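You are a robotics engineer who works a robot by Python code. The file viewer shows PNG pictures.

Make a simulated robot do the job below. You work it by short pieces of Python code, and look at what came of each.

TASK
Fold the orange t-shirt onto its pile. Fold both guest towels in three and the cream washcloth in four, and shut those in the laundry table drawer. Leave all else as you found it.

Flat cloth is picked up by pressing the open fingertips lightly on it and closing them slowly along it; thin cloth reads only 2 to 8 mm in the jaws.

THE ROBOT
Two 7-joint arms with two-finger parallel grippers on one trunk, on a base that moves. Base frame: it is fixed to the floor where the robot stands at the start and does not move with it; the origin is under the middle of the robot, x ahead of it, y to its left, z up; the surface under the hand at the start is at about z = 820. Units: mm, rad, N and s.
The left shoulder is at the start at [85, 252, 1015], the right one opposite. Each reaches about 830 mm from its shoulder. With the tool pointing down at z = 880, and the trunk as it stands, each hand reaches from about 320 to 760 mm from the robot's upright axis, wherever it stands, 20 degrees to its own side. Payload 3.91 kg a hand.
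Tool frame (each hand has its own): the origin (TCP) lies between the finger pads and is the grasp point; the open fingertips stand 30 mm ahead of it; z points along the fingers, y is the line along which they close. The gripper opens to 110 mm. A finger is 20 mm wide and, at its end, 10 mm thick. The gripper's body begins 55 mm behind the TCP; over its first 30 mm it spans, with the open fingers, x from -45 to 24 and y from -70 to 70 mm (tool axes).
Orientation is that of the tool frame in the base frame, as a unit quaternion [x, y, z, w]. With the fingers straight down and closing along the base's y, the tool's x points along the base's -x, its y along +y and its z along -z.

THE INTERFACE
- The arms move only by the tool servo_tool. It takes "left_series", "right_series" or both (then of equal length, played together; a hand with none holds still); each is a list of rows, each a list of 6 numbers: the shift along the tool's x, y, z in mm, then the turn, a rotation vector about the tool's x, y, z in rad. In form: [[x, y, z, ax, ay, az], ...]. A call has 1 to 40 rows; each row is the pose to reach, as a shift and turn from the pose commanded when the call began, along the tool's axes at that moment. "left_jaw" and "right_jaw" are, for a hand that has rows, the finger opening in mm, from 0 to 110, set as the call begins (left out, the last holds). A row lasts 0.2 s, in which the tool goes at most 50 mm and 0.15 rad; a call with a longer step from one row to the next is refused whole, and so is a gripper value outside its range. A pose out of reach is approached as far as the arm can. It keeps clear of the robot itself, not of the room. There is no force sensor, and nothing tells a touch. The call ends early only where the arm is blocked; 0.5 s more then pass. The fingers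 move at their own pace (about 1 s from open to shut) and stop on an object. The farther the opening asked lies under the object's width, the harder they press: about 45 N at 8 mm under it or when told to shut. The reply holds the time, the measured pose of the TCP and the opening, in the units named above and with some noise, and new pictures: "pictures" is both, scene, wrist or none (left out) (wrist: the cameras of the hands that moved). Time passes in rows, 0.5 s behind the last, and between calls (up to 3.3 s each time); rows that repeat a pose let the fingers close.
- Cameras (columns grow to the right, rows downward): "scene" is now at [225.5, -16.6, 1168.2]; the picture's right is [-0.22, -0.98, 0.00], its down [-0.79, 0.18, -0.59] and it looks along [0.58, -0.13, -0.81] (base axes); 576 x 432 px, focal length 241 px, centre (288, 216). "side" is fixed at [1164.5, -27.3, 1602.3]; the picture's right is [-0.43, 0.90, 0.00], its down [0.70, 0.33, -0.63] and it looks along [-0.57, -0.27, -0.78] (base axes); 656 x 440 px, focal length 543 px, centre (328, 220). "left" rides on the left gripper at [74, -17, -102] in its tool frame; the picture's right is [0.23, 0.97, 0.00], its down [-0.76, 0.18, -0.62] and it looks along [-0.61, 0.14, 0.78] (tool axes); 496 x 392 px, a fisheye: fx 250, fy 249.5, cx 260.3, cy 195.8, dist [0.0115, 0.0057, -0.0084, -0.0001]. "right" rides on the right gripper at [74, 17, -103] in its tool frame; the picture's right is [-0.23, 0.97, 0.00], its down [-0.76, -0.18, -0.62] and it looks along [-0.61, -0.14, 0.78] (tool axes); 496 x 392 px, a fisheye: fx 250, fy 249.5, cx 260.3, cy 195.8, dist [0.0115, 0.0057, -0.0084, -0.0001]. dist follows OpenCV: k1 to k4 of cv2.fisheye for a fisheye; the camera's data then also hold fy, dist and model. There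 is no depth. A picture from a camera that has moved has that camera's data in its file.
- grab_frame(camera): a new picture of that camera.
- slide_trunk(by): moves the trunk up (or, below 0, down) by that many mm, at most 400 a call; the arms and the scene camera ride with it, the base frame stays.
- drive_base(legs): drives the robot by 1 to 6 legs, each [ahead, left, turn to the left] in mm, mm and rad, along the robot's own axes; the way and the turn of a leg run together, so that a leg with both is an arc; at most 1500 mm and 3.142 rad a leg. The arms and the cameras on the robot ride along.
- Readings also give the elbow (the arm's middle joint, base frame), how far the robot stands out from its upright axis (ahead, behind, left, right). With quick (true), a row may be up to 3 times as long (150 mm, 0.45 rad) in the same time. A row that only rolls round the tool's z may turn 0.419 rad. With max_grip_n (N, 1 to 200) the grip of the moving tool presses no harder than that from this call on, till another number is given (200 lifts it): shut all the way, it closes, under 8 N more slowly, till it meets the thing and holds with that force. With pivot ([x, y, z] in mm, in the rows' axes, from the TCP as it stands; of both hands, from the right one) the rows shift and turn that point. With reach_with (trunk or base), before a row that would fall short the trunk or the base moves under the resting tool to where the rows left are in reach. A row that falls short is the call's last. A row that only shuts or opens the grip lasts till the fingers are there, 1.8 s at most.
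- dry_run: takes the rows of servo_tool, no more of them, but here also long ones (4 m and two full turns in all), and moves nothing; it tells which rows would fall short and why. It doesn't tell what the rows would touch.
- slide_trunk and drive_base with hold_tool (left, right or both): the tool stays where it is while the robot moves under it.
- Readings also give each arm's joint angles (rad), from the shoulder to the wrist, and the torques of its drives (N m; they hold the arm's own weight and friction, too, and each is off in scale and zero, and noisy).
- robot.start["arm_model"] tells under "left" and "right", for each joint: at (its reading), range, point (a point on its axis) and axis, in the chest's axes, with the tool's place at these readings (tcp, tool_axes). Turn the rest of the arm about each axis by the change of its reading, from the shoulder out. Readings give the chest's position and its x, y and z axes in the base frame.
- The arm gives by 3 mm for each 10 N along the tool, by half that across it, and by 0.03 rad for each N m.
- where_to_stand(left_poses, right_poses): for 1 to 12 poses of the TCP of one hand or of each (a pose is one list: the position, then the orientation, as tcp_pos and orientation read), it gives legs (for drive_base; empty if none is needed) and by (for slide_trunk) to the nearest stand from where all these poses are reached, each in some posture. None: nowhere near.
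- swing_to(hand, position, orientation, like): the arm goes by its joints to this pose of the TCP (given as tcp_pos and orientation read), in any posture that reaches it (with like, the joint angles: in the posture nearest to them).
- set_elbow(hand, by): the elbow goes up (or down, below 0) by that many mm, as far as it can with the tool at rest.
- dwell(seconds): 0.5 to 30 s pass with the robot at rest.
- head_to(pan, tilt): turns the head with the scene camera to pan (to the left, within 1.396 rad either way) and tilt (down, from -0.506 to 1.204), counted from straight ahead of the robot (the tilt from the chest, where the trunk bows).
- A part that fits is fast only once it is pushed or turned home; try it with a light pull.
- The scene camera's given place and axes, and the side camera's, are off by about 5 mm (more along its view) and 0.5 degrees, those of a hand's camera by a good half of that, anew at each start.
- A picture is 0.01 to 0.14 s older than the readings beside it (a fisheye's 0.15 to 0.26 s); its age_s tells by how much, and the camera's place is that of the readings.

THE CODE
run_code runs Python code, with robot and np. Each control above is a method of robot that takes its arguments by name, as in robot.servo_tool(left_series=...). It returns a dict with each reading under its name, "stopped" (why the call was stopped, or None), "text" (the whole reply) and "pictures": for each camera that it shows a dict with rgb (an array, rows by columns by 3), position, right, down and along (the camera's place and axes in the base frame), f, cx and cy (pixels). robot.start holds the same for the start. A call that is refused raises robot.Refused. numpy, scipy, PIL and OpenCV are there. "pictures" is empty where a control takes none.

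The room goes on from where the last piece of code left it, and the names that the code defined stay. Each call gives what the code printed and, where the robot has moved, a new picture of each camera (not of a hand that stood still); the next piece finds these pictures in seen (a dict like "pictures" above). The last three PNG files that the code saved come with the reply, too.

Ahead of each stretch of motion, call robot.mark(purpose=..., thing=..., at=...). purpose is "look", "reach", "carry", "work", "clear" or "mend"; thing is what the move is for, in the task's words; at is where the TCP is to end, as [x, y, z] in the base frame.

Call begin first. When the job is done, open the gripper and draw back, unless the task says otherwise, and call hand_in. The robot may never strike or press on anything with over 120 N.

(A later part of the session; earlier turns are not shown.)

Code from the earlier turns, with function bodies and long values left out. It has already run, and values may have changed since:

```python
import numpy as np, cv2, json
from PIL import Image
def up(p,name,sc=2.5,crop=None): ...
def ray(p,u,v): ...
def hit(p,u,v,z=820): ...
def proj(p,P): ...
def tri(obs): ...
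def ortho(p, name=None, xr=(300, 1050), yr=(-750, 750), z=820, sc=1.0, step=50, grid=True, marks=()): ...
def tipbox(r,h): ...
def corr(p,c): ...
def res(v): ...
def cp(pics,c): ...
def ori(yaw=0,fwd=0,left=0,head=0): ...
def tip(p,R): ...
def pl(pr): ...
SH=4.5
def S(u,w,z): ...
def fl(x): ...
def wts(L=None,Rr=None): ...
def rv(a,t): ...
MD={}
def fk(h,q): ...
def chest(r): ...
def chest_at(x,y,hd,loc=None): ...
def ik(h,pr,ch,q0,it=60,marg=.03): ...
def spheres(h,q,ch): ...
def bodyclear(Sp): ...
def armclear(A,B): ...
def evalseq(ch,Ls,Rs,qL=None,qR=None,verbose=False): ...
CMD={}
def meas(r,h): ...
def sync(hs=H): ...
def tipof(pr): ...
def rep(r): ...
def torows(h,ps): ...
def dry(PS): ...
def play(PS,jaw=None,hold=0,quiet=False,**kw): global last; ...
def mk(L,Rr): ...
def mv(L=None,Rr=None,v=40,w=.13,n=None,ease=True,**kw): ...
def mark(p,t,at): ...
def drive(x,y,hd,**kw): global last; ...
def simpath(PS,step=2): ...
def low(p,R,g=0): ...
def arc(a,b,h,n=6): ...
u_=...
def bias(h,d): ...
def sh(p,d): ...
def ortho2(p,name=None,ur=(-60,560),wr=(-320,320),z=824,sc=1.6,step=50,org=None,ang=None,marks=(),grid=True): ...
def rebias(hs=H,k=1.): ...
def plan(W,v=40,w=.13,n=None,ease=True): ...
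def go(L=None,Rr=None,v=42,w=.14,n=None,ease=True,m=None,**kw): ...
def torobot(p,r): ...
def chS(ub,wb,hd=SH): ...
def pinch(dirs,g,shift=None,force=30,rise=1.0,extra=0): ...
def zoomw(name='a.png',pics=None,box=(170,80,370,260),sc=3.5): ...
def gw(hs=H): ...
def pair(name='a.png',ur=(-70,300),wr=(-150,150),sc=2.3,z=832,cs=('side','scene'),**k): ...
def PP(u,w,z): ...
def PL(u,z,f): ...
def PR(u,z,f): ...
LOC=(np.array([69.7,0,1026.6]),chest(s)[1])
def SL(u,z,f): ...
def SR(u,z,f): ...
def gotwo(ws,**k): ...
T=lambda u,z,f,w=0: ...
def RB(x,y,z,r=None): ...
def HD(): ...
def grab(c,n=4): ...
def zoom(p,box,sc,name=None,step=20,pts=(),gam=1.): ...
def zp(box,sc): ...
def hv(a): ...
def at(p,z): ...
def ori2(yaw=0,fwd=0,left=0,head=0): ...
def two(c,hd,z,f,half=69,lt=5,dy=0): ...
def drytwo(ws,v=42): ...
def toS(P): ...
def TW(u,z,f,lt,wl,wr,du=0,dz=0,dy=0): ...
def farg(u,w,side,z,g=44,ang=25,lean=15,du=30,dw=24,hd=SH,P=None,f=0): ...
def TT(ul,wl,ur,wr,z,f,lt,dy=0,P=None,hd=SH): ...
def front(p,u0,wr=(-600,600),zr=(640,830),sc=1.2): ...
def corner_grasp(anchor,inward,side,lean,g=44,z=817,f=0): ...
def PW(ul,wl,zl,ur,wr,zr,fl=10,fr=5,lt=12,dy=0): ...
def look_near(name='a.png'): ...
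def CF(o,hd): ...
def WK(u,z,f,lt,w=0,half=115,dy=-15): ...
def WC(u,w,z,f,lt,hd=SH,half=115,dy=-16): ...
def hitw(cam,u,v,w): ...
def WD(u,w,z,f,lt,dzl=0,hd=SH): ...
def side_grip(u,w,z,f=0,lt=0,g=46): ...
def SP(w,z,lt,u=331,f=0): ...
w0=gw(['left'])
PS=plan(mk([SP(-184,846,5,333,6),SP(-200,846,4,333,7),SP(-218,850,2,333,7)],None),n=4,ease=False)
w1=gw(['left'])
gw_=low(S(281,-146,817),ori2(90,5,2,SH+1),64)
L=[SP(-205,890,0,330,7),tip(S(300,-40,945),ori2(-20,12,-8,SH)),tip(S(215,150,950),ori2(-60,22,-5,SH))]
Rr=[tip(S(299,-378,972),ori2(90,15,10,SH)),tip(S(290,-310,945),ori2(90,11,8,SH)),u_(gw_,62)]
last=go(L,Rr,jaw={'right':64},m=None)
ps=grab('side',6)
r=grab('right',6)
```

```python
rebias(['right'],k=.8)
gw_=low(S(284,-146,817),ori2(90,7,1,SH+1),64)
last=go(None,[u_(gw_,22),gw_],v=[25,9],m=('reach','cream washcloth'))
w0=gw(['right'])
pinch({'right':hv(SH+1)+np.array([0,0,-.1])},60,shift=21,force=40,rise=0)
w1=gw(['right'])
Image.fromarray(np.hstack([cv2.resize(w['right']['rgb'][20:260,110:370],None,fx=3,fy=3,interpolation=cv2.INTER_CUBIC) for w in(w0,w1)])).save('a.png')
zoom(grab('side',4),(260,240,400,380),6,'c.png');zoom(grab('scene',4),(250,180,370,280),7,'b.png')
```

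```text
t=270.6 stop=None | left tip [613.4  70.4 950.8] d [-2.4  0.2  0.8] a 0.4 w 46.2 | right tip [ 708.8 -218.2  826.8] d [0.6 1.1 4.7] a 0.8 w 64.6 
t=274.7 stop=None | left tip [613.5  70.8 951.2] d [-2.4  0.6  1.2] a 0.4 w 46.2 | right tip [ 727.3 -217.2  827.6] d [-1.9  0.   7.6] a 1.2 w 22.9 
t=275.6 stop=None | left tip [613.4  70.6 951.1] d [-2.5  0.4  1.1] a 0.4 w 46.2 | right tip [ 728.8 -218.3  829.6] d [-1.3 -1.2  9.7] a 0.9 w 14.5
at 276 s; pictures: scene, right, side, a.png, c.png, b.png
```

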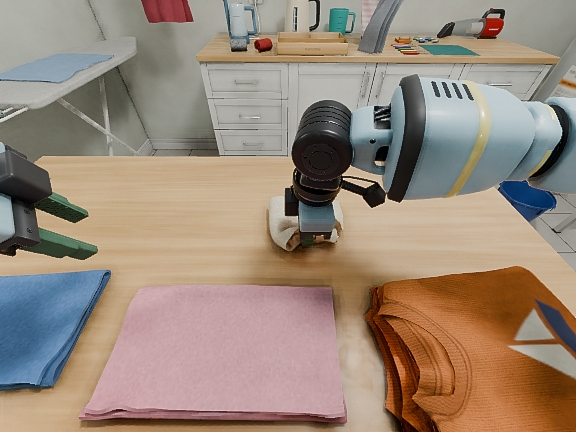

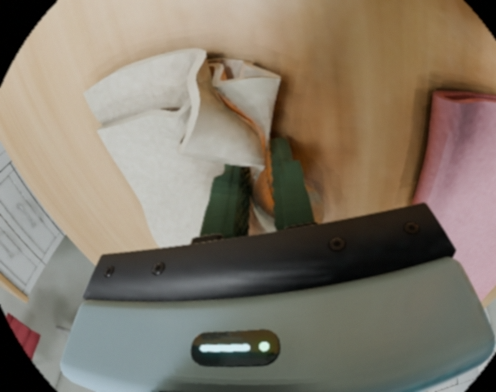

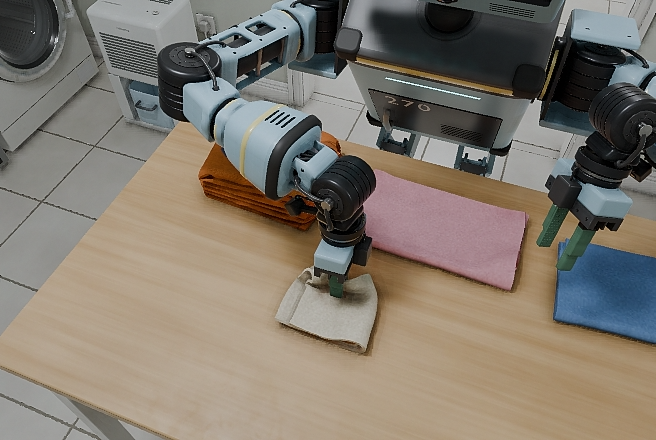

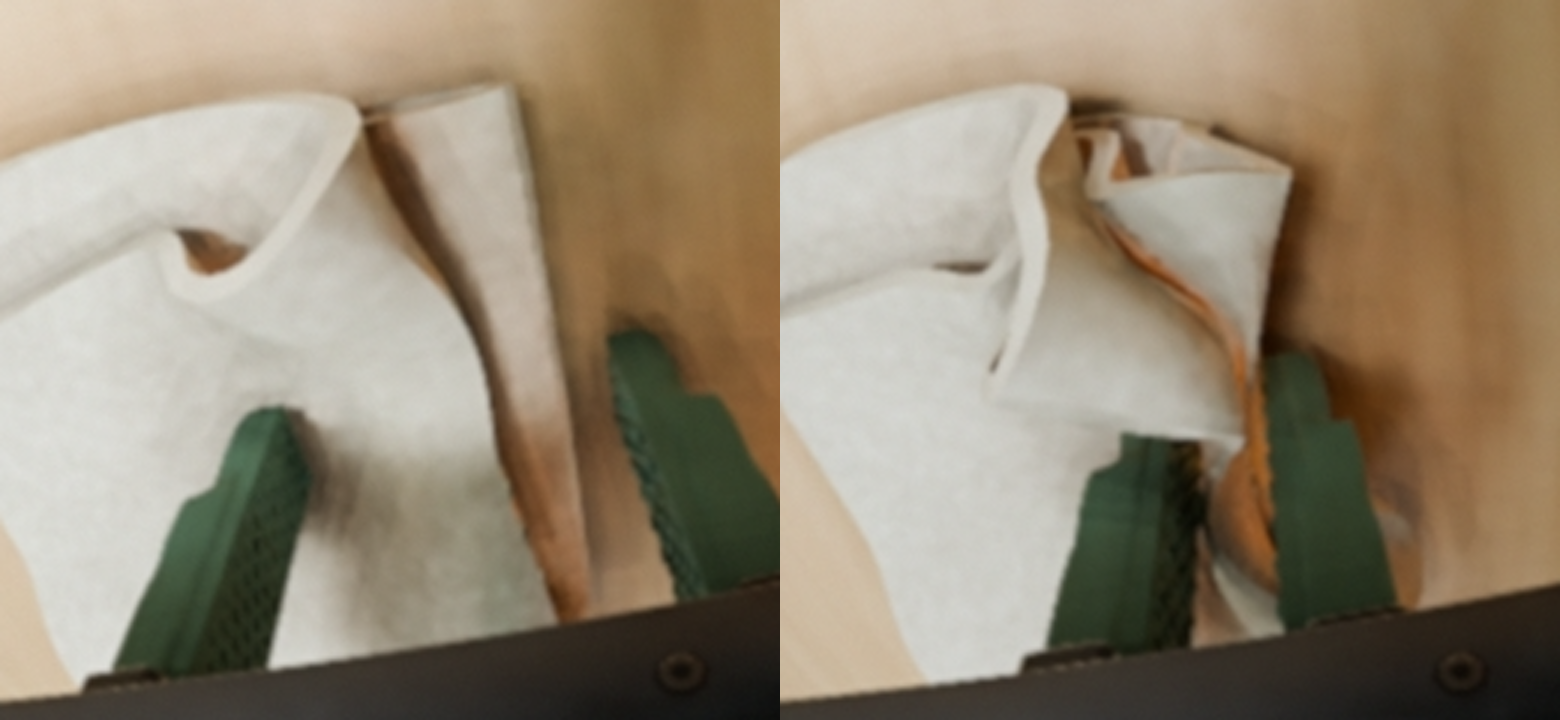

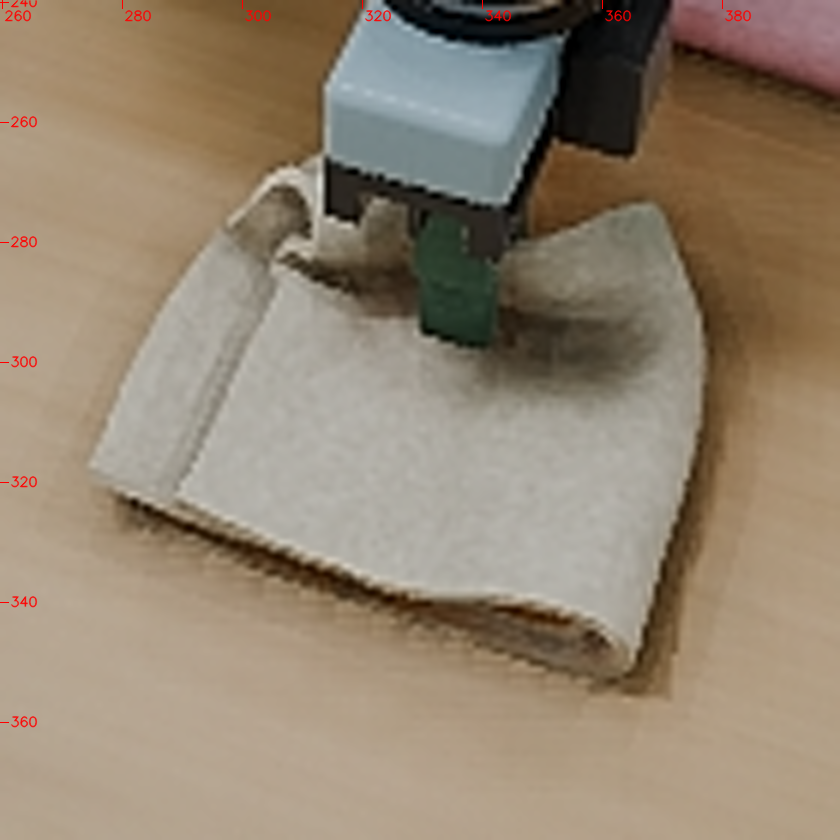

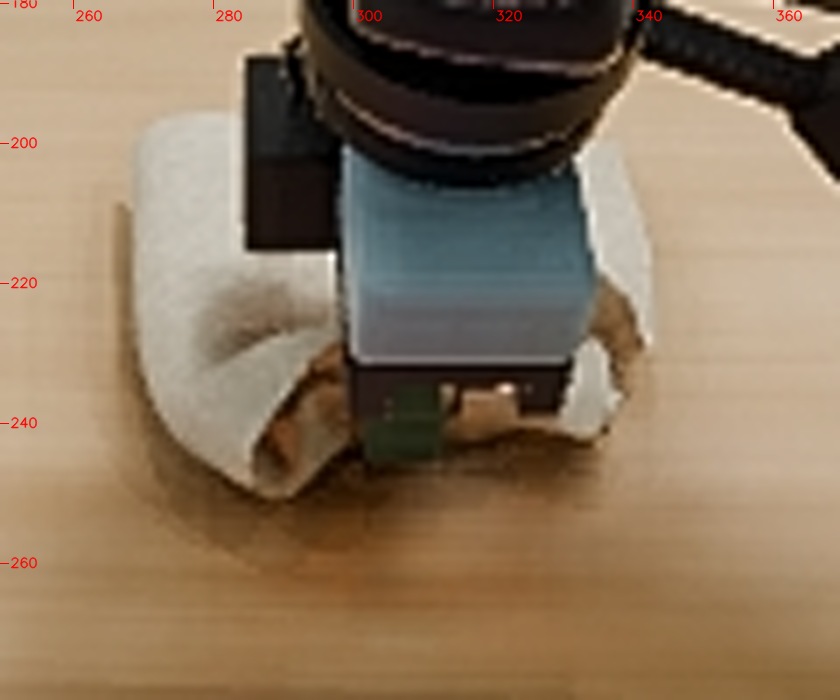

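```python
def RP(u,w,z,f,lt=2): return tip(S(u,w,z),ori2(90,f,lt,SH+1))
last=go(None,[RP(312,-146,860,14),RP(322,-150,915,28,4),RP(300,-170,965,36,8)],v=[18,30,36],m=('carry','cream washcloth'))
w1=gw(['right']);zoomw('a.png',w1,box=(110,0,450,260),sc=3)
zoom(grab('side',4),(230,180,400,350),5,'c.png');zoom(grab('scene',4),(250,130,400,280),5,'b.png')
```

```text
t=277.6 stop=None | left tip [615.5  69.6 950. ] d [-0.3 -0.6 -0. ] a 0.3 w 46.2 | right tip [ 724.9 -242.8  964.4] d [-0.7 -0.7 -0.6] a 0.3 w 9.1
at 280 s; pictures: scene, right, side, a.png, c.png, b.png
```

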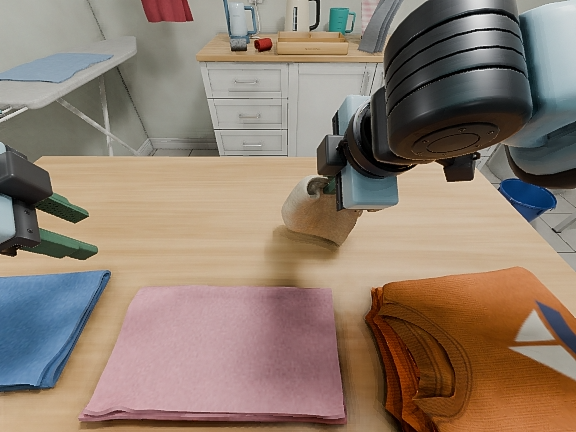

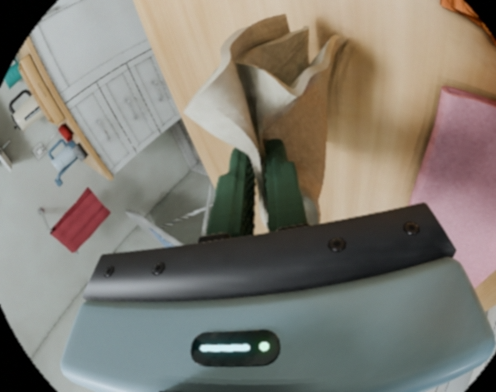

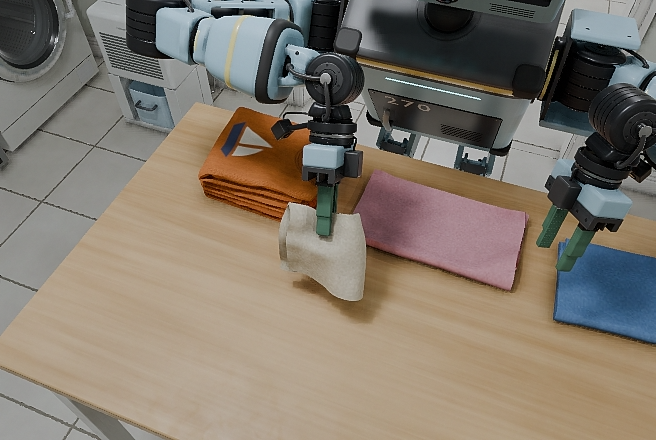

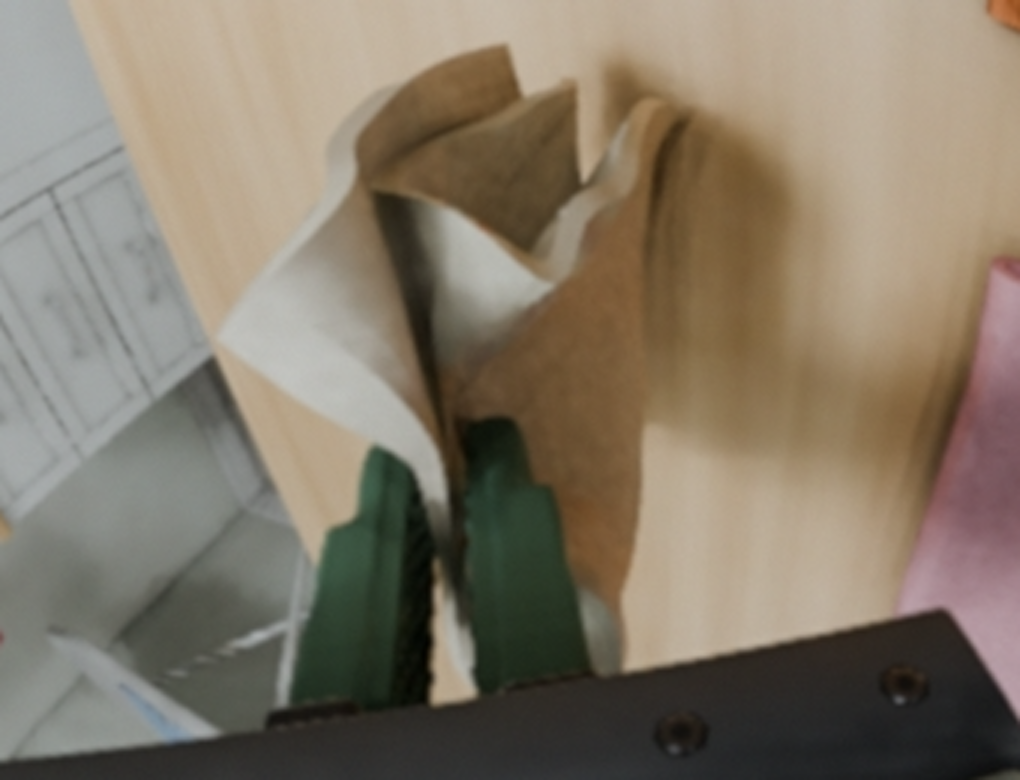

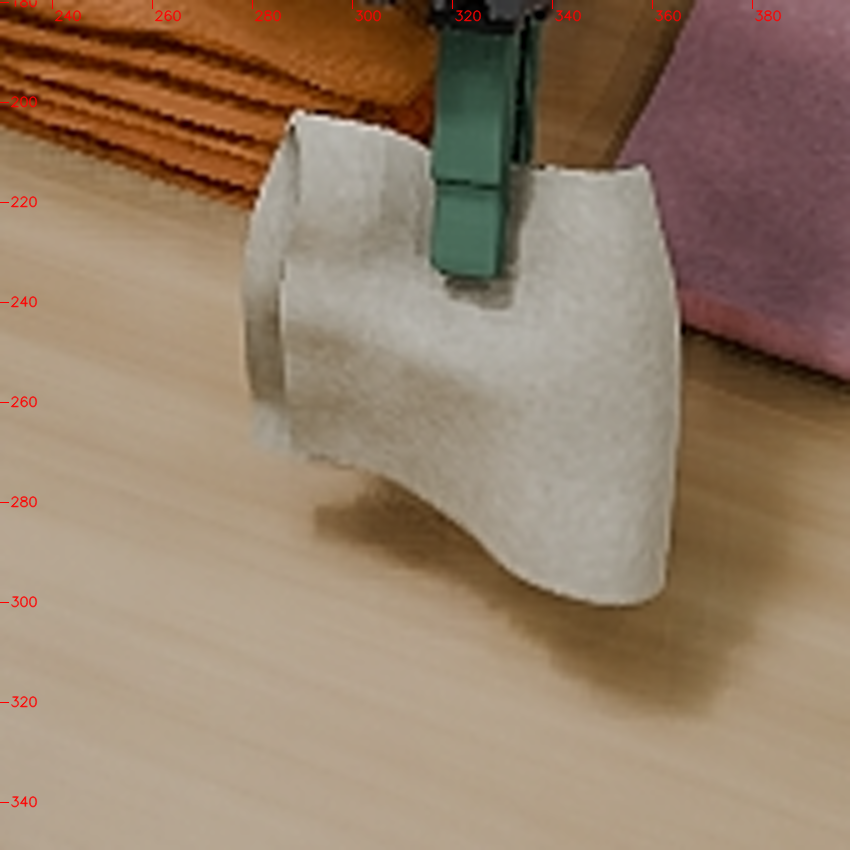

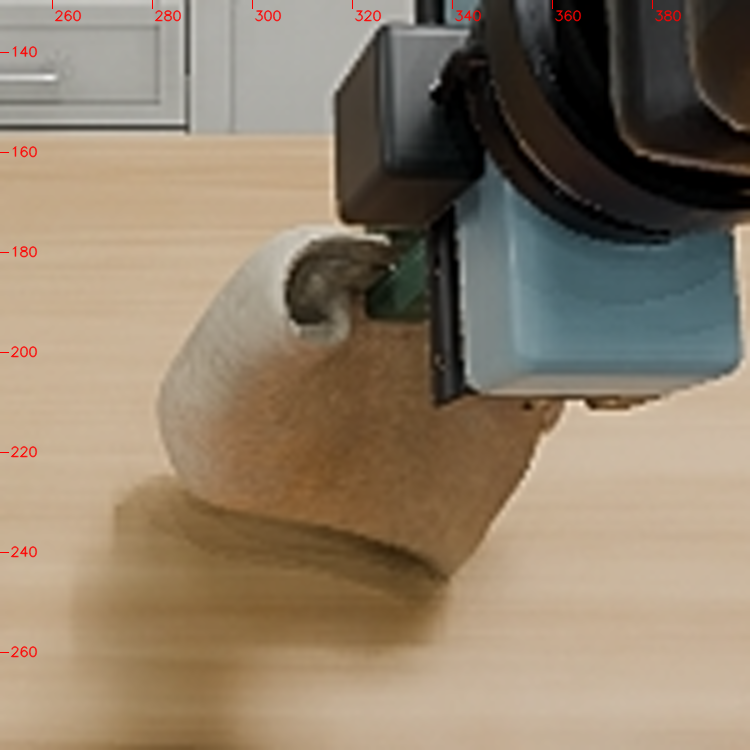

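```python
ch0=chest_at(0,0,0,LOC)
qL0=last['left_joint angles'];qR0=last['right_joint angles']
def chk(h,poses,q0):
    q=q0;out=[]
    for p in poses:
        q,e,pts=ik(h,p,ch0,q);out.append((round(e),round(bodyclear(spheres(h,q,ch0)))))
    return out,q
xs=[560,520,480,440,400,360,320,280,240,200]
print(xs)
for y in(120,200,280):
  for f in(35,50,65,85):
    for yaw in(-90,90):
        pre=[tip([440,250,900],ori2(-60,25,-5,0)),tip([480,y,820],ori2(yaw if yaw<0 else 20,f*.8,0,0))]
        o,q=chk('left',pre+[(np.array([x,y,748.]),ori2(yaw,f,0,0)) for x in xs],qL0)
        print(y,f,yaw,o[2:])
print('in drawer')
for y in(110,):
  for f in(0,10,20,30):
    o,q=chk('left',[tip([x,y,735.],ori2(-90,f,-5,0)) for x in xs],qL0);print(y,f,o)
```

```text
[560, 520, 480, 440, 400, 360, 320, 280, 240, 200]
120 35 -90 [(0, 187), (0, 164), (0, 138), (0, 110), (0, 77), (31, 63), (63, 45), (88, 18), (104, -21), (110, -50)]
120 35 90 [(0, 193), (0, 169), (0, 142), (0, 110), (0, 77), (29, 68), (56, 60), (88, 18), (104, -20), (110, -50)]
120 50 -90 [(0, 180), (0, 158), (0, 130), (0, 99), (8, 71), (37, 54), (60, 29), (76, -4), (89, -18), (116, -29)]
120 50 90 [(0, 186), (0, 160), (0, 132), (0, 99), (8, 71), (37, 54), (60, 29), (76, -4), (82, -44), (78, -41)]
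120 65 -90 [(0, 183), (0, 161), (0, 133), (0, 101), (0, 68), (18, 45), (33, 18), (42, -15), (42, -35), (34, -21)]
120 65 90 [(0, 187), (0, 161), (0, 132), (0, 101), (0, 68), (18, 45), (33, 18), (42, -15), (41, -35), (34, -21)]
120 85 -90 [(0, 200), (0, 179), (0, 154), (0, 123), (0, 90), (0, 58), (0, 25), (0, 0), (0, 2), (0, 4)]
120 85 90 [(0, 193), (0, 170), (0, 144), (0, 117), (0, 86), (0, 56), (0, 25), (0, 0), (0, 2), (0, 4)]
200 35 -90 [(0, 205), (0, 179), (0, 149), (0, 117), (31, 107), (71, 102), (109, 92), (142, 68), (167, 9), (173, -22)]
200 35 90 [(0, 207), (0, 180), (0, 149), (0, 117), (31, 107), (71, 102), (109, 92), (142, 68), (167, 17), (173, -22)]
200 50 -90 [(0, 197), (0, 170), (0, 138), (6, 112), (42, 105), (76, 91), (107, 65), (127, 21), (133, -7), (127, 12)]
200 50 90 [(0, 199), (0, 170), (0, 138), (6, 112), (42, 105), (76, 91), (107, 56), (127, 4), (133, -7), (127, 3)]
200 65 -90 [(0, 200), (0, 172), (0, 140), (0, 109), (30, 96), (56, 76), (74, 47), (83, 17), (82, 11), (73, 22)]
200 65 90 [(0, 199), (0, 172), (0, 140), (0, 109), (30, 96), (56, 76), (74, 47), (83, 17), (82, 10), (79, 8)]
200 85 -90 [(0, 218), (0, 192), (0, 162), (0, 130), (0, 99), (0, 69), (6, 43), (10, 26), (8, 25), (0, 24)]
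200 85 90 [(0, 208), (0, 184), (0, 157), (0, 129), (0, 99), (0, 69), (6, 37), (63, 27), (49, 6), (36, 6)]
280 35 -90 [(0, 235), (0, 210), (0, 182), (0, 156), (36, 156), (77, 162), (114, 170), (146, 179), (177, 135), (184, 73)]
280 35 90 [(0, 236), (0, 210), (0, 182), (0, 156), (36, 156), (77, 162), (114, 170), (146, 180), (177, 159), (184, 108)]
280 50 -90 [(0, 227), (0, 201), (0, 173), (10, 156), (44, 158), (79, 158), (113, 148), (135, 123), (141, 112), (134, 118)]
280 50 90 [(0, 228), (0, 201), (0, 173), (10, 156), (44, 158), (79, 158), (113, 148), (135, 120), (141, 105), (134, 76)]
280 65 -90 [(0, 229), (0, 202), (0, 175), (3, 151), (35, 147), (61, 136), (80, 121), (89, 107), (88, 103), (78, 99)]
280 65 90 [(0, 229), (0, 203), (0, 175), (3, 151), (34, 147), (61, 136), (80, 119), (89, 103), (88, 82), (78, 58)]
280 85 -90 [(0, 245), (0, 221), (0, 194), (0, 167), (0, 141), (0, 119), (10, 104), (15, 95), (12, 95), (2, 83)]
280 85 90 [(0, 233), (0, 212), (0, 188), (0, 164), (0, 140), (0, 116), (10, 91), (15, 62), (12, 45), (2, 26)]
in drawer
110 0 [(0, 223), (0, 211), (0, 191), (0, 165), (0, 135), (0, 105), (0, 72), (32, 60), (69, 50), (102, 32)]
110 10 [(0, 212), (0, 192), (0, 167), (0, 138), (0, 108), (0, 75), (29, 62), (67, 51), (100, 32), (127, 1)]
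110 20 [(0, 196), (0, 172), (0, 144), (0, 115), (0, 83), (23, 66), (61, 55), (95, 36), (122, 6), (140, -41)]
110 30 [(0, 181), (0, 156), (0, 127), (0, 97), (12, 72), (49, 62), (83, 44), (110, 15), (129, -28), (134, -50)]
at 280 s; pictures: none, as the robot has not moved
```

```python
ps=grab('side',4)
im=ortho2(ps,None,ur=(-1700,-100),wr=(-1300,700),z=0,sc=.6,step=100)
Image.fromarray(im).save('a.png')
zoom(ps,(60,0,656,200),2.5,'b.png')
```

```text
at 280 s; pictures: a.png, b.png
```

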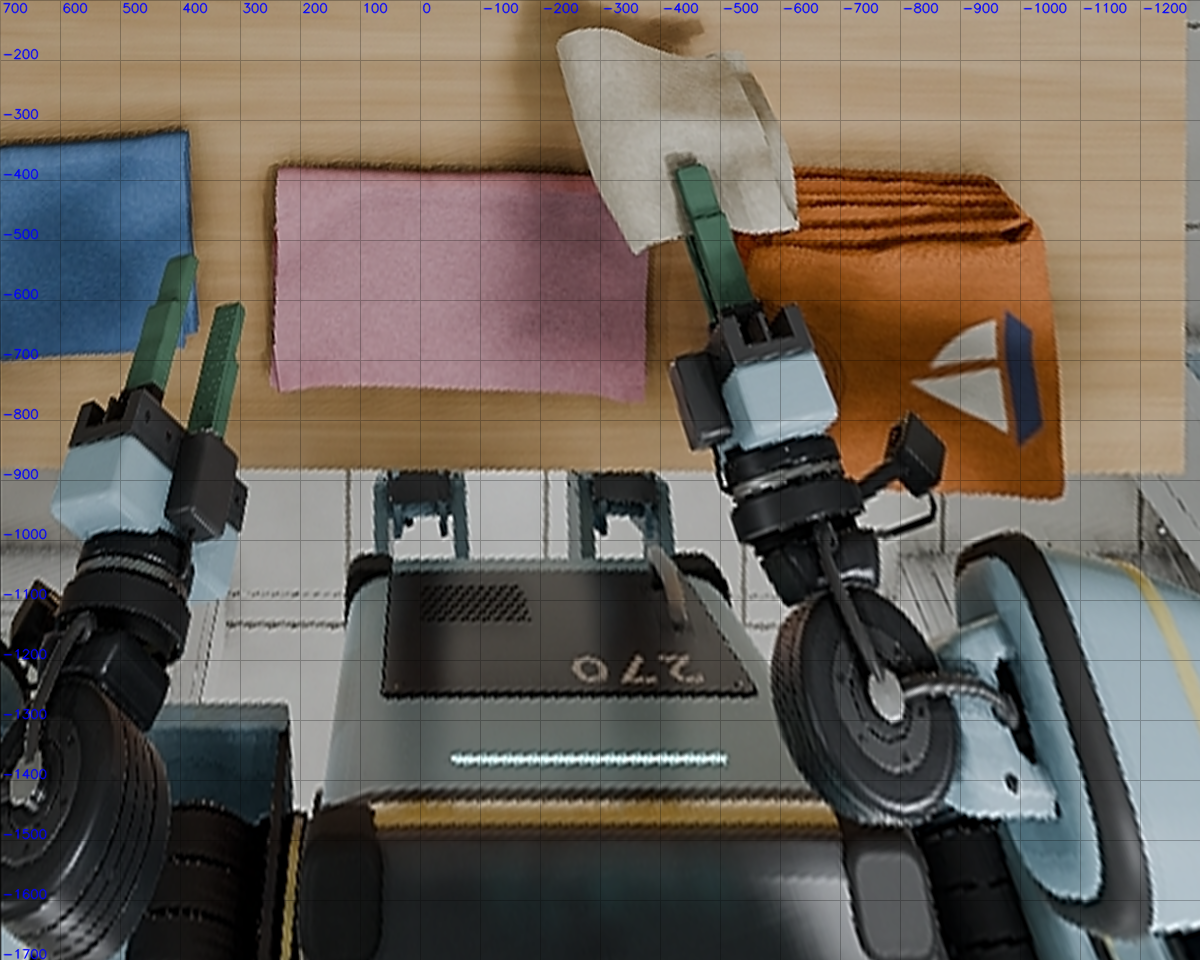

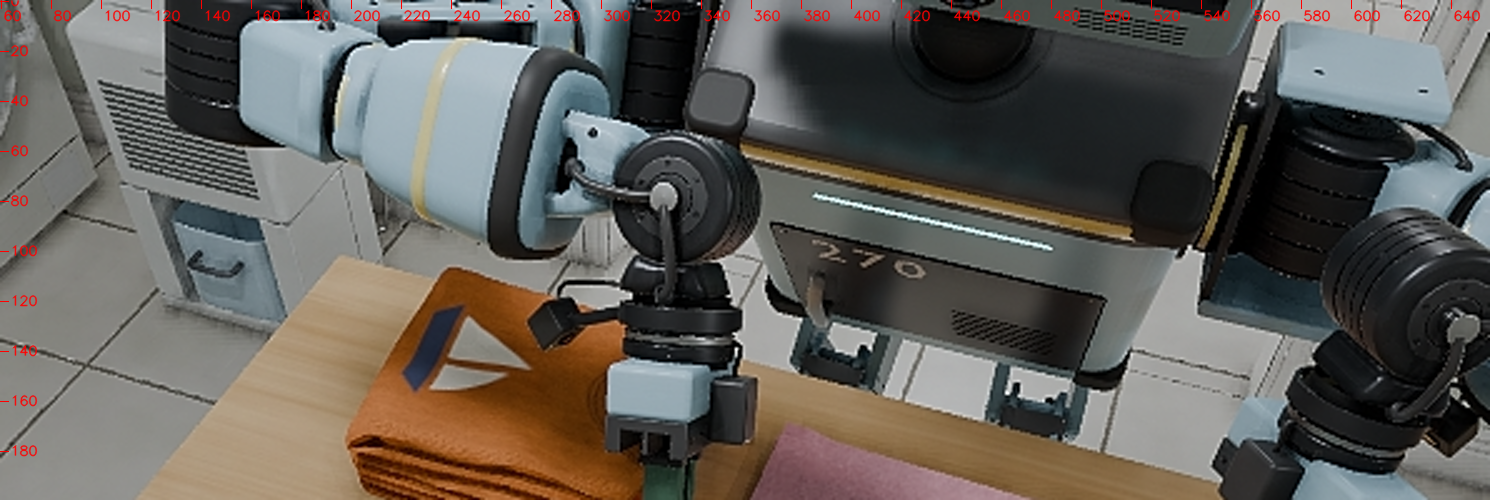

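```python
P=S(-610,-165,0)
mark('reach','laundry table drawer',S(-85,-18,747))
last=drive(P[0],P[1],SH)
pc=grab('scene',6)
Image.fromarray(cv2.resize(pc['rgb'],None,fx=2.4,fy=2.4,interpolation=cv2.INTER_CUBIC)).save('a.png')
print(toS(np.r_[last['robot x, y, heading'][:2],0]),last['stands out'])
```

```text
None [-167.2, -306.6, 0.081] [-105.9, -300.7, 1033.2]
t=282.4 stop=None | left tip [241.4 -22.9 950.3] d [0. 0. 0.] a 0.0 w 46.2 | right tip [ 352.3 -337.6  963.9] d [0. 0. 0.] a 0.0 w 9.1 
[-595.1 -164.2    0. ] [533.0, 318.0, 609.0, 474.0]
at 283 s; pictures: scene, right, left, side, a.png
```

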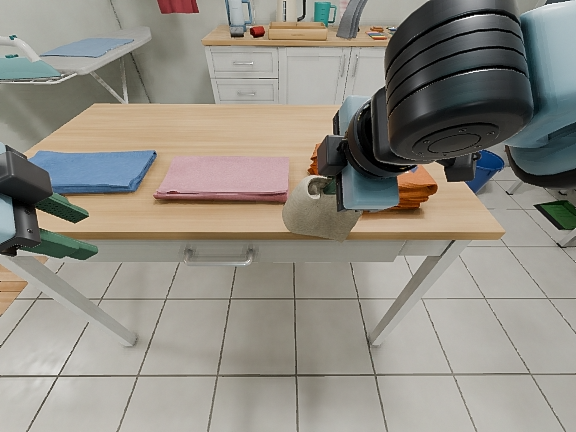

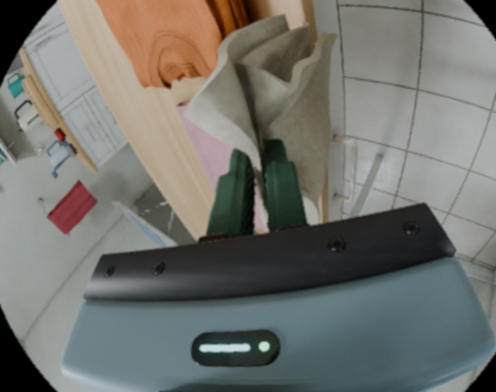

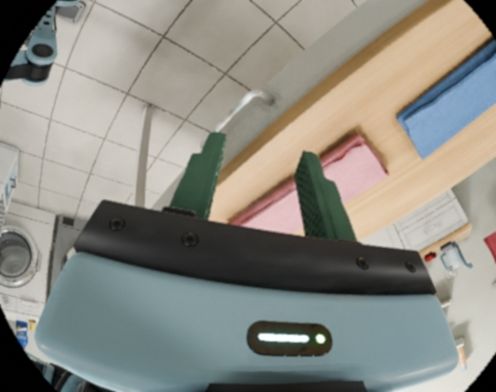

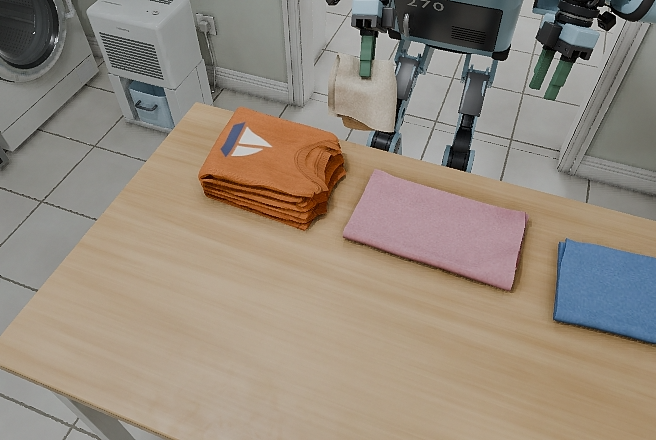

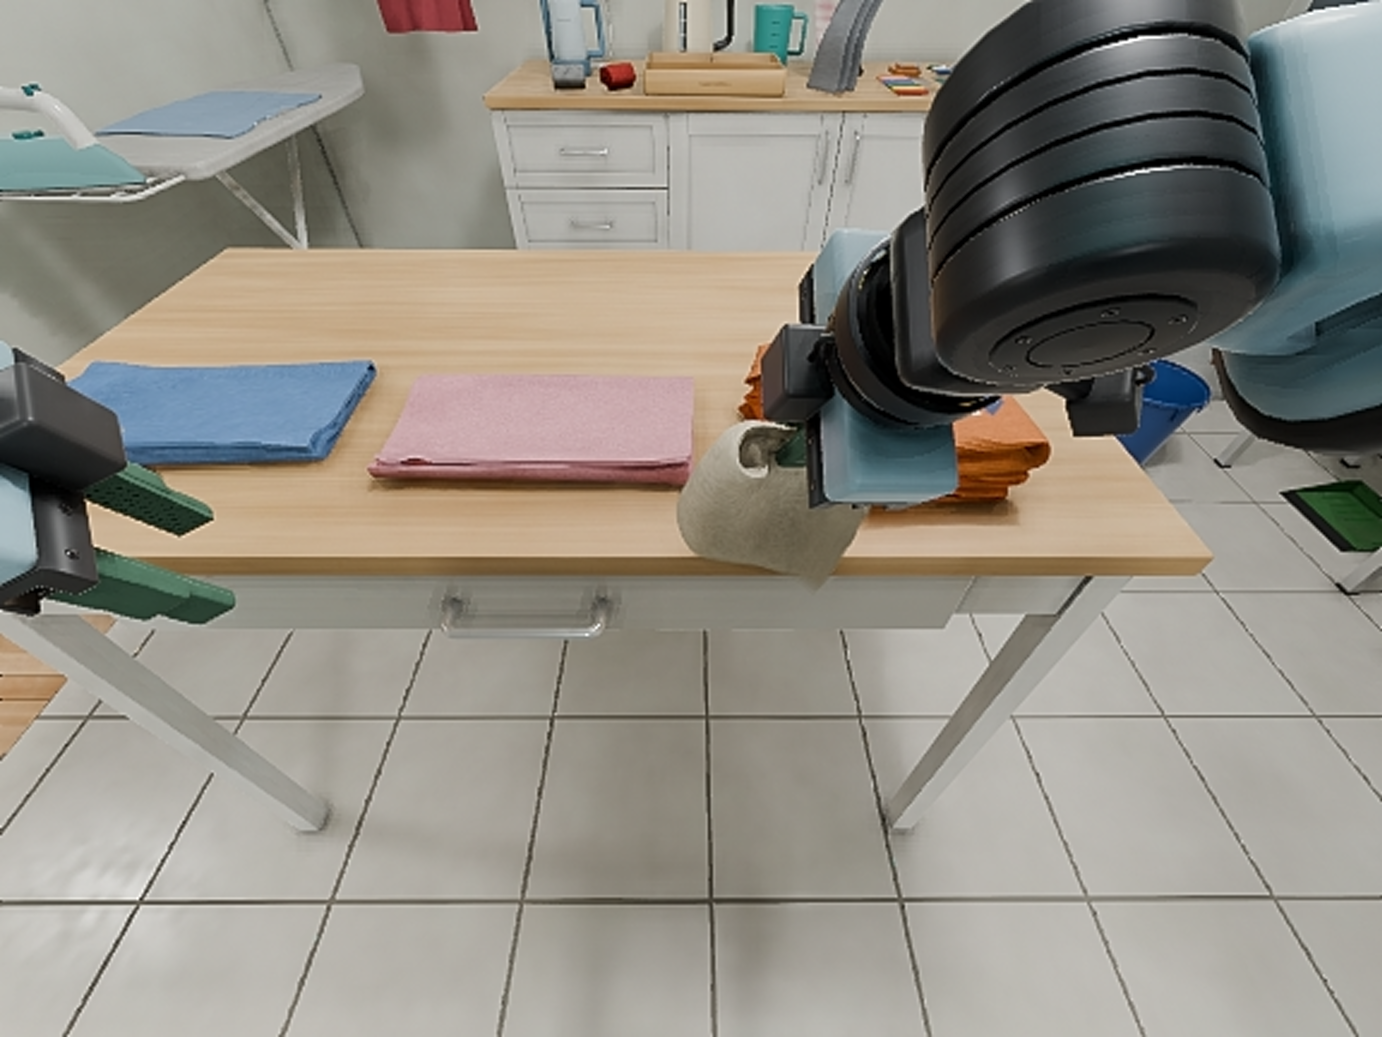

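```python
l=grab('left',8);r=grab('right',8);pc=grab('scene',8)
zoom(pc,(170,225,270,280),12,'a.png');zoom(l,(190,70,300,150),9,'b.png');zoom(r,(310,115,390,225),8,'c.png')
```

```text
at 284 s; pictures: a.png, b.png, c.png
```

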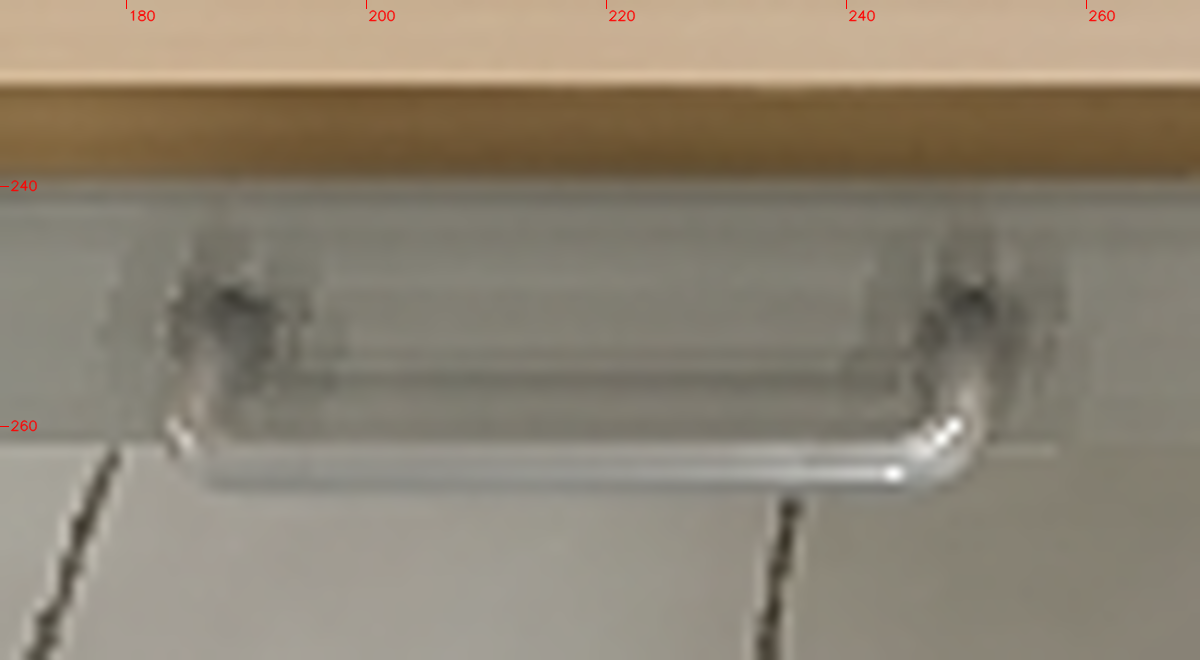

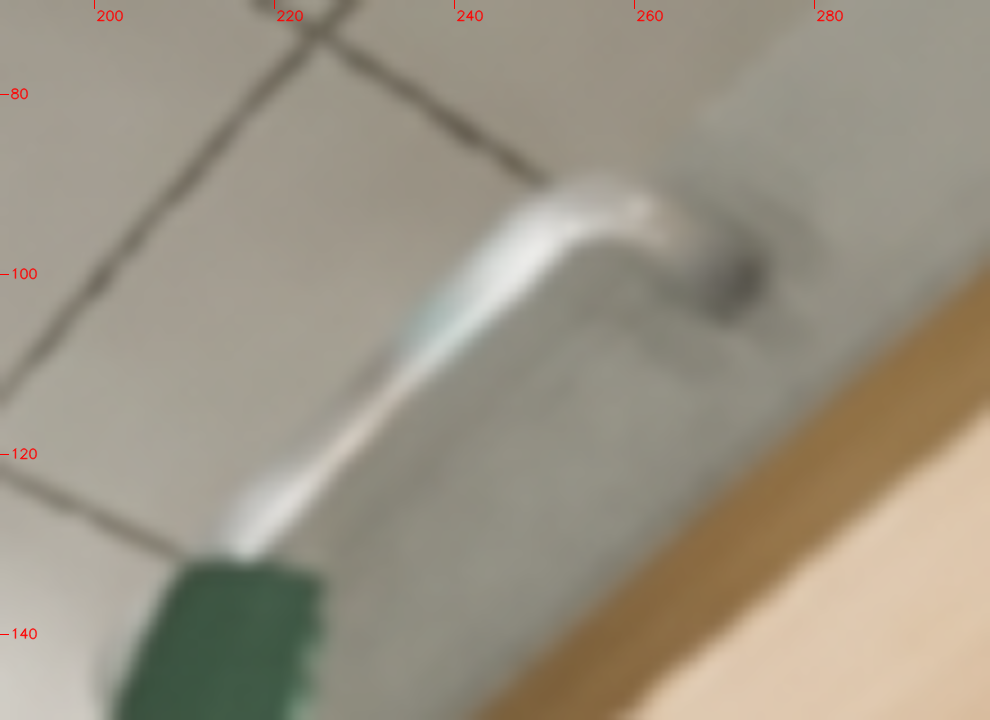

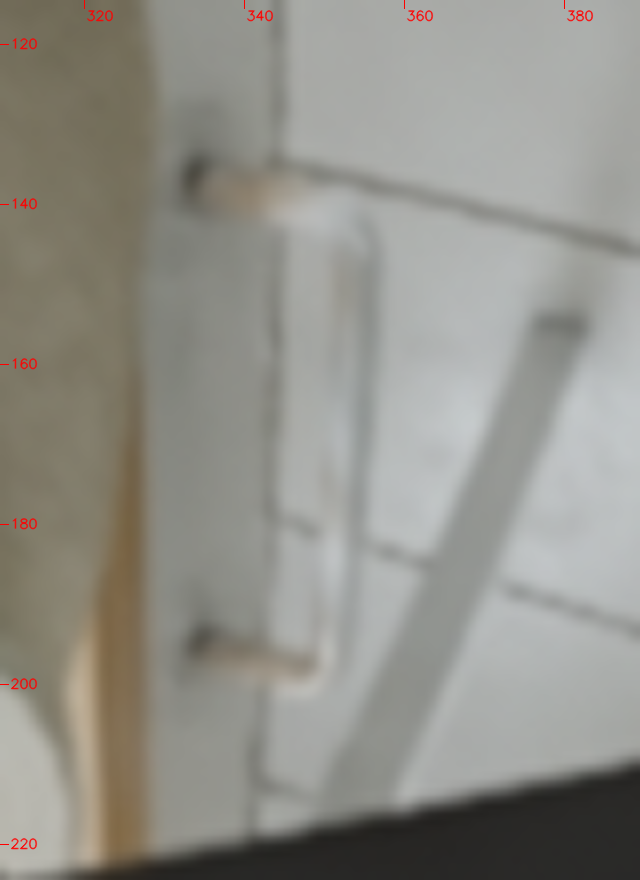

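```python
for nm,obs in [('root L',[(pc,188.5,250.5),(l,271,100.5),(r,335,195)]),('root R',[(pc,250.5,250.5),(r,334,137.5)]),('corner L',[(pc,183.5,263.2),(l,255,86.5),(r,351,199)]),('corner R',[(pc,249.8,263.2),(r,354.5,140.5)])]:
    t=tri(obs);print(nm,toS(t[0]).round(1),t[1])
def hitu(cam,u,v,u0):
    a=hit(cam,u,v,800);b=hit(cam,u,v,700);A,B=toS(a),toS(b);k=(u0-A[0])/(B[0]-A[0]);return (A+k*(B-A)).round(1)
print('edge',toS(hit(pc,220,231.5,820)),'top underside',hitu(pc,220,239.3,-45))
for u0 in(-35,-40,-45): print(u0,'front bottom',hitu(pc,220,261.4,u0),'right end',hitu(pc,393,261.4,u0), hitu(pc,405,241,u0))
print('front bottom (right cam)',[toS(hit(r,342.5,170,z)).round() for z in(700,715,730)],[toS(hit(pc,220,261.4,z)).round() for z in(700,715,730)])
```

```text
root L [-38.9  51.3 739.4] [1.7, 0.5, 1.4]
root R [-37.8 -88.1 738.6] [0.5, 0.5]
corner L [-72.2  53.4 735.3] [3.4, 2.3, 1.7]
corner R [-71.9 -90.2 737.7] [1.0, 1.0]
edge [-50.  -36.6 820. ] top underside [-45.  -29.5 788.9]
-35 front bottom [-35.   -8.5 691.1] right end [ -35.  -431.   690.2] [ -35.  -432.2  770.2]
-40 front bottom [-40.  -11.  698.6] right end [ -40.  -427.1  697.7] [ -40.  -428.2  776.5]
-45 front bottom [-45.  -13.4 706.2] right end [ -45.  -423.1  705.3] [ -45.  -424.2  782.8]
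front bottom (right cam) [array([-40.,  15., 700.]), array([-45.,   1., 715.]), array([-50., -14., 730.])] [array([-41., -11., 700.]), array([-51., -16., 715.]), array([-61., -21., 730.])]
at 284 s; pictures: none, as the robot has not moved
```

```python
def HG(ut,w=-18,f=88,z=738,yaw=0):
    R=ori2(-90,f,0,SH+yaw);return (S(ut,w,z)-R.apply([0,0,4]),R)   # bar at ut, 26 mm behind the tips
print(toS(tipof(CMD['left'])),toS(tipof(CMD['right'])))
for f in(80,90):
  for w in(-18,10):
    Ls=[tip(S(-130,50,860),ori2(-75,52,-2,SH)),HG(-135,w,f-6,756),HG(-110,w,f),HG(-73,w,f),HG(-353,w,f)]
    PS=plan(mk(Ls,None),[45,45,40,40,30],.14);r=robot.dry_run(left_series=torows('left',PS['left']));print(f,w,len(PS['left']),r['text'][:420],simpath(PS),[toS(p[0])[0].round() for p in PS['left'][-8:]])
```

```text
[-165.5   86.6  950.3] [ -79.6 -235.9  963.9]
80 -18 27 left hand would fall short: row 4, 5, 6, 7, 8, 9, 10, 11, 12, 13, 14, 15, 16, 17, 18, 19, 20, 21, 22, 23, 24, 25, 26, 27 (row 4: joint 4 at its end (1 is at the shoulder); short by 14.0 mm and 0.07 rad; the last pose is in reach with the trunk moved by 50.0 mm; with reach_with the robot looks for a place from which the rows are in reach) (55, -2, 175) [np.float64(-114.0), np.float64(-134.0), np.float64(-160.0), np.float64(-193.0), np.float64(-233.0), np.float64(-282.0), np.float64(-331.0), np.float64(-357.0)]
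80 10 27 left hand would fall short: row 4, 5, 6, 7, 8, 9, 10, 11, 12, 13, 14, 15, 16, 17, 18, 19, 20, 21, 22, 23, 24, 25, 26, 27 (row 4: joint 4 at its end (1 is at the shoulder); short by 14.0 mm and 0.07 rad; the last pose is in reach with the trunk moved by 50.0 mm; with reach_with the robot looks for a place from which the rows are in reach) (55, 5, 172) [np.float64(-114.0), np.float64(-134.0), np.float64(-160.0), np.float64(-193.0), np.float64(-233.0), np.float64(-282.0), np.float64(-331.0), np.float64(-357.0)]
90 -18 29 left hand would fall short: row 4, 5, 6, 7, 8, 9, 10, 11, 12, 13, 14, 15, 16, 17, 18, 19, 20, 21, 22, 23, 24, 25, 26, 27, 28, 29 (row 4: joint 4 at its end (1 is at the shoulder); short by 14.0 mm and 0.07 rad; another posture of the arm reaches the last pose; with reach_with the robot looks for a place from which the rows are in reach) (56, 32, 175) [np.float64(-116.0), np.float64(-136.0), np.float64(-162.0), np.float64(-195.0), np.float64(-235.0), np.float64(-284.0), np.float64(-332.0), np.float64(-357.0)]
90 10 29 left hand would fall short: row 4, 5, 6, 7, 8, 9, 10, 11, 12, 13, 14, 15, 16, 17, 18, 19, 20, 21, 22, 23, 24, 25, 26, 27, 28, 29 (row 4: joint 4 at its end (1 is at the shoulder); short by 13.0 mm and 0.07 rad; another posture of the arm reaches the last pose; with reach_with the robot looks for a place from which the rows are in reach) (56, 35, 172) [np.float64(-116.0), np.float64(-136.0), np.float64(-162.0), np.float64(-195.0), np.float64(-235.0), np.float64(-284.0), np.float64(-332.0), np.float64(-357.0)]
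at 284 s; pictures: scene, side
```

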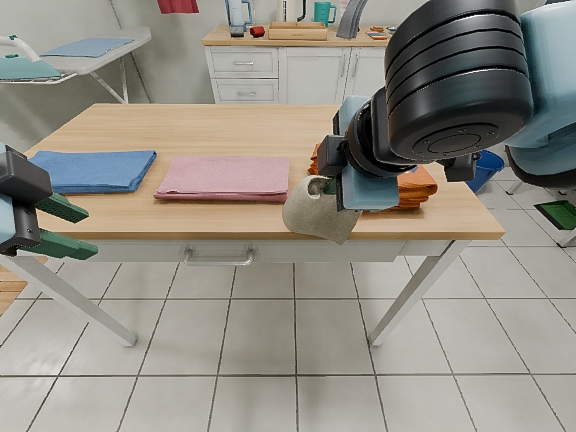

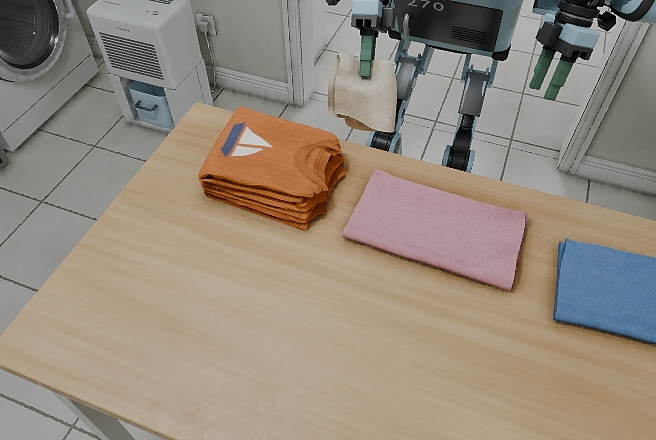

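```python
def PQ(p): return fl(list(p[0])+list(p[1].as_quat()))
t,Rm,pts,axs=fk('left',np.array(last['left_joint angles']));print(pts.round(),t.round(),MD['left'][5].round(2))
q=np.array(last['left_joint angles']);q[3]=MD['left'][5][3,1];t,Rm,pts,axs=fk('left',q);print('min dist',np.linalg.norm(pts[5]-pts[1]),np.linalg.norm(t-pts[5]))
q[3]=0;t,Rm,pts,axs=fk('left',q);print('max dist',np.linalg.norm(pts[5]-pts[1]))
r=robot.where_to_stand(left_poses=[PQ(HG(-73)),PQ(HG(-160)),PQ(HG(-260)),PQ(HG(-353))]);print(r['text'])
r=robot.where_to_stand(left_poses=[PQ(HG(-73)),PQ(HG(-160)),PQ(HG(-260)),PQ(HG(-353))],right_poses=[PQ(RP(-130,-320,850,36)),PQ(RP(-225,-320,725,25))]);print(r['text'])
print(robot.start['text'][:1500])
```

```text
[[ 20. 182.   0.]
 [ 20. 252.   0.]
 [ 49. 343.  30.]
 [129. 542. 125.]
 [152. 461. 185.]
 [169. 268. 261.]
 [215. 263. 231.]] [327. 251. 156.] [[-1.15  2.97]
 [-0.4   2.57]
 [-2.57  2.57]
 [ 0.03  2.51]
 [-2.86  2.86]
 [-2.01  2.01]
 [-3.    3.  ]]
min dist 256.02280121227125 190.0539418808949
max dist 640.079855924076
legs: []
by: 0.0
legs: []
by: 100.0
time: 0.0
left_tcp_pos: [516.0, 92.4, 1014.7]
left_orientation: [0.0, 1.0, 0.001, 0.0]
left_width: 110.1
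left_joint angles: [2.32, 0.365, -1.18, 1.557, 1.707, -2.011, 1.248]
left_joint torques: [9.8, 1.68, 6.08, -2.37, -0.06, -0.33, -0.07]
left_elbow: [398.8, 346.1, 1070.8]
right_tcp_pos: [506.2, -344.1, 980.8]
right_orientation: [0.0, 1.0, 0.0, 0.001]
right_width: 109.9
right_joint angles: [2.227, 0.998, -1.159, 1.742, 1.679, -2.011, 0.773]
right_joint torques: [15.24, -0.28, 6.97, -0.57, -0.03, -0.03, -0.07]
right_elbow: [287.1, -518.5, 1032.0]
trunk travel left (down, up): [-275.0, 239.0]
robot x, y, heading: [3.1, -0.4, -0.002]
stands out: [564.0, 319.0, 420.0, 593.0]
chest position: [69.7, -0.1, 1026.6]
chest axes: [[0.82, 0.0, -0.5723], [0.0, 1.0, 0.0], [0.5723, 0.0, 0.82]]
head pan, tilt: [-0.222, 0.937]
at 284 s; pictures: scene, side
```

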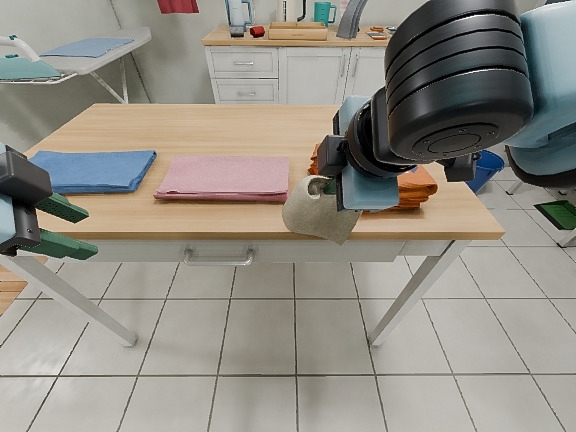

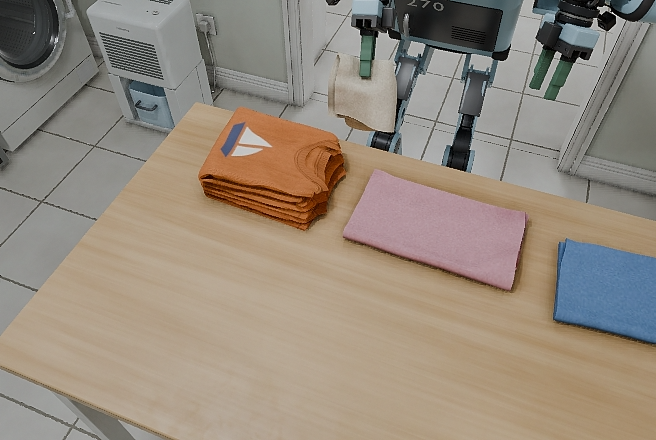

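```python
def TP(u,wl,wr,z,f,lt=3): return tip(S(u,wl,z),ori2(-90,f,-lt,SH)),tip(S(u,wr,z),ori2(90,f,lt,SH))
ps_=[TP(75,60,-112,822,6),TP(-150,0,-172,900,35),TP(-235,0,-172,730,15)]
r=robot.where_to_stand(left_poses=[PQ(p[0]) for p in ps_],right_poses=[PQ(p[1]) for p in ps_]);print(r['text'])
mark('reach','laundry table drawer',HG(-73)[0])
last=robot.slide_trunk(by=100,hold_tool='both');print(last['stopped'],last['chest position'],last['chest axes'],last['stands out']);sync();rep(last)
for f in(80,90):
  for w in(-18,):
    Ls=[tip(S(-125,50,850),ori2(-75,45,-2,SH)),HG(-128,w,f-10,760),HG(-108,w,f),HG(-73,w,f),HG(-353,w,f)]
    PS=plan(mk(Ls,None),[45,45,40,40,30],.14);r=robot.dry_run(left_series=torows('left',PS['left']));print(f,w,len(PS['left']),r['text'][:420],simpath(PS),[toS(p[0])[0].round() for p in PS['left'][-8:]])
```

```text
legs: [[150.0, 75.0, 0.0]]
by: 200.0
None [-123.2, -302.5, 1126.5] [[0.8768, 0.0731, -0.4752], [-0.0831, 0.9965, 0.0], [0.4736, 0.0395, 0.8799]] [533.0, 297.0, 610.0, 475.0]
t=286.3 stop=None | left tip [241.6 -22.9 950.3] d [0. 0. 0.] a 0.0 w 46.2 | right tip [ 351.  -335.7  963.8] d [0. 0. 0.] a 0.0 w 9.1 
80 -18 27 every row is in reach (0, 84, 182) [np.float64(-114.0), np.float64(-134.0), np.float64(-160.0), np.float64(-193.0), np.float64(-233.0), np.float64(-282.0), np.float64(-331.0), np.float64(-357.0)]
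90 -18 29 every row is in reach (0, 112, 181) [np.float64(-116.0), np.float64(-136.0), np.float64(-162.0), np.float64(-195.0), np.float64(-235.0), np.float64(-284.0), np.float64(-332.0), np.float64(-357.0)]
at 287 s; pictures: scene, side
```

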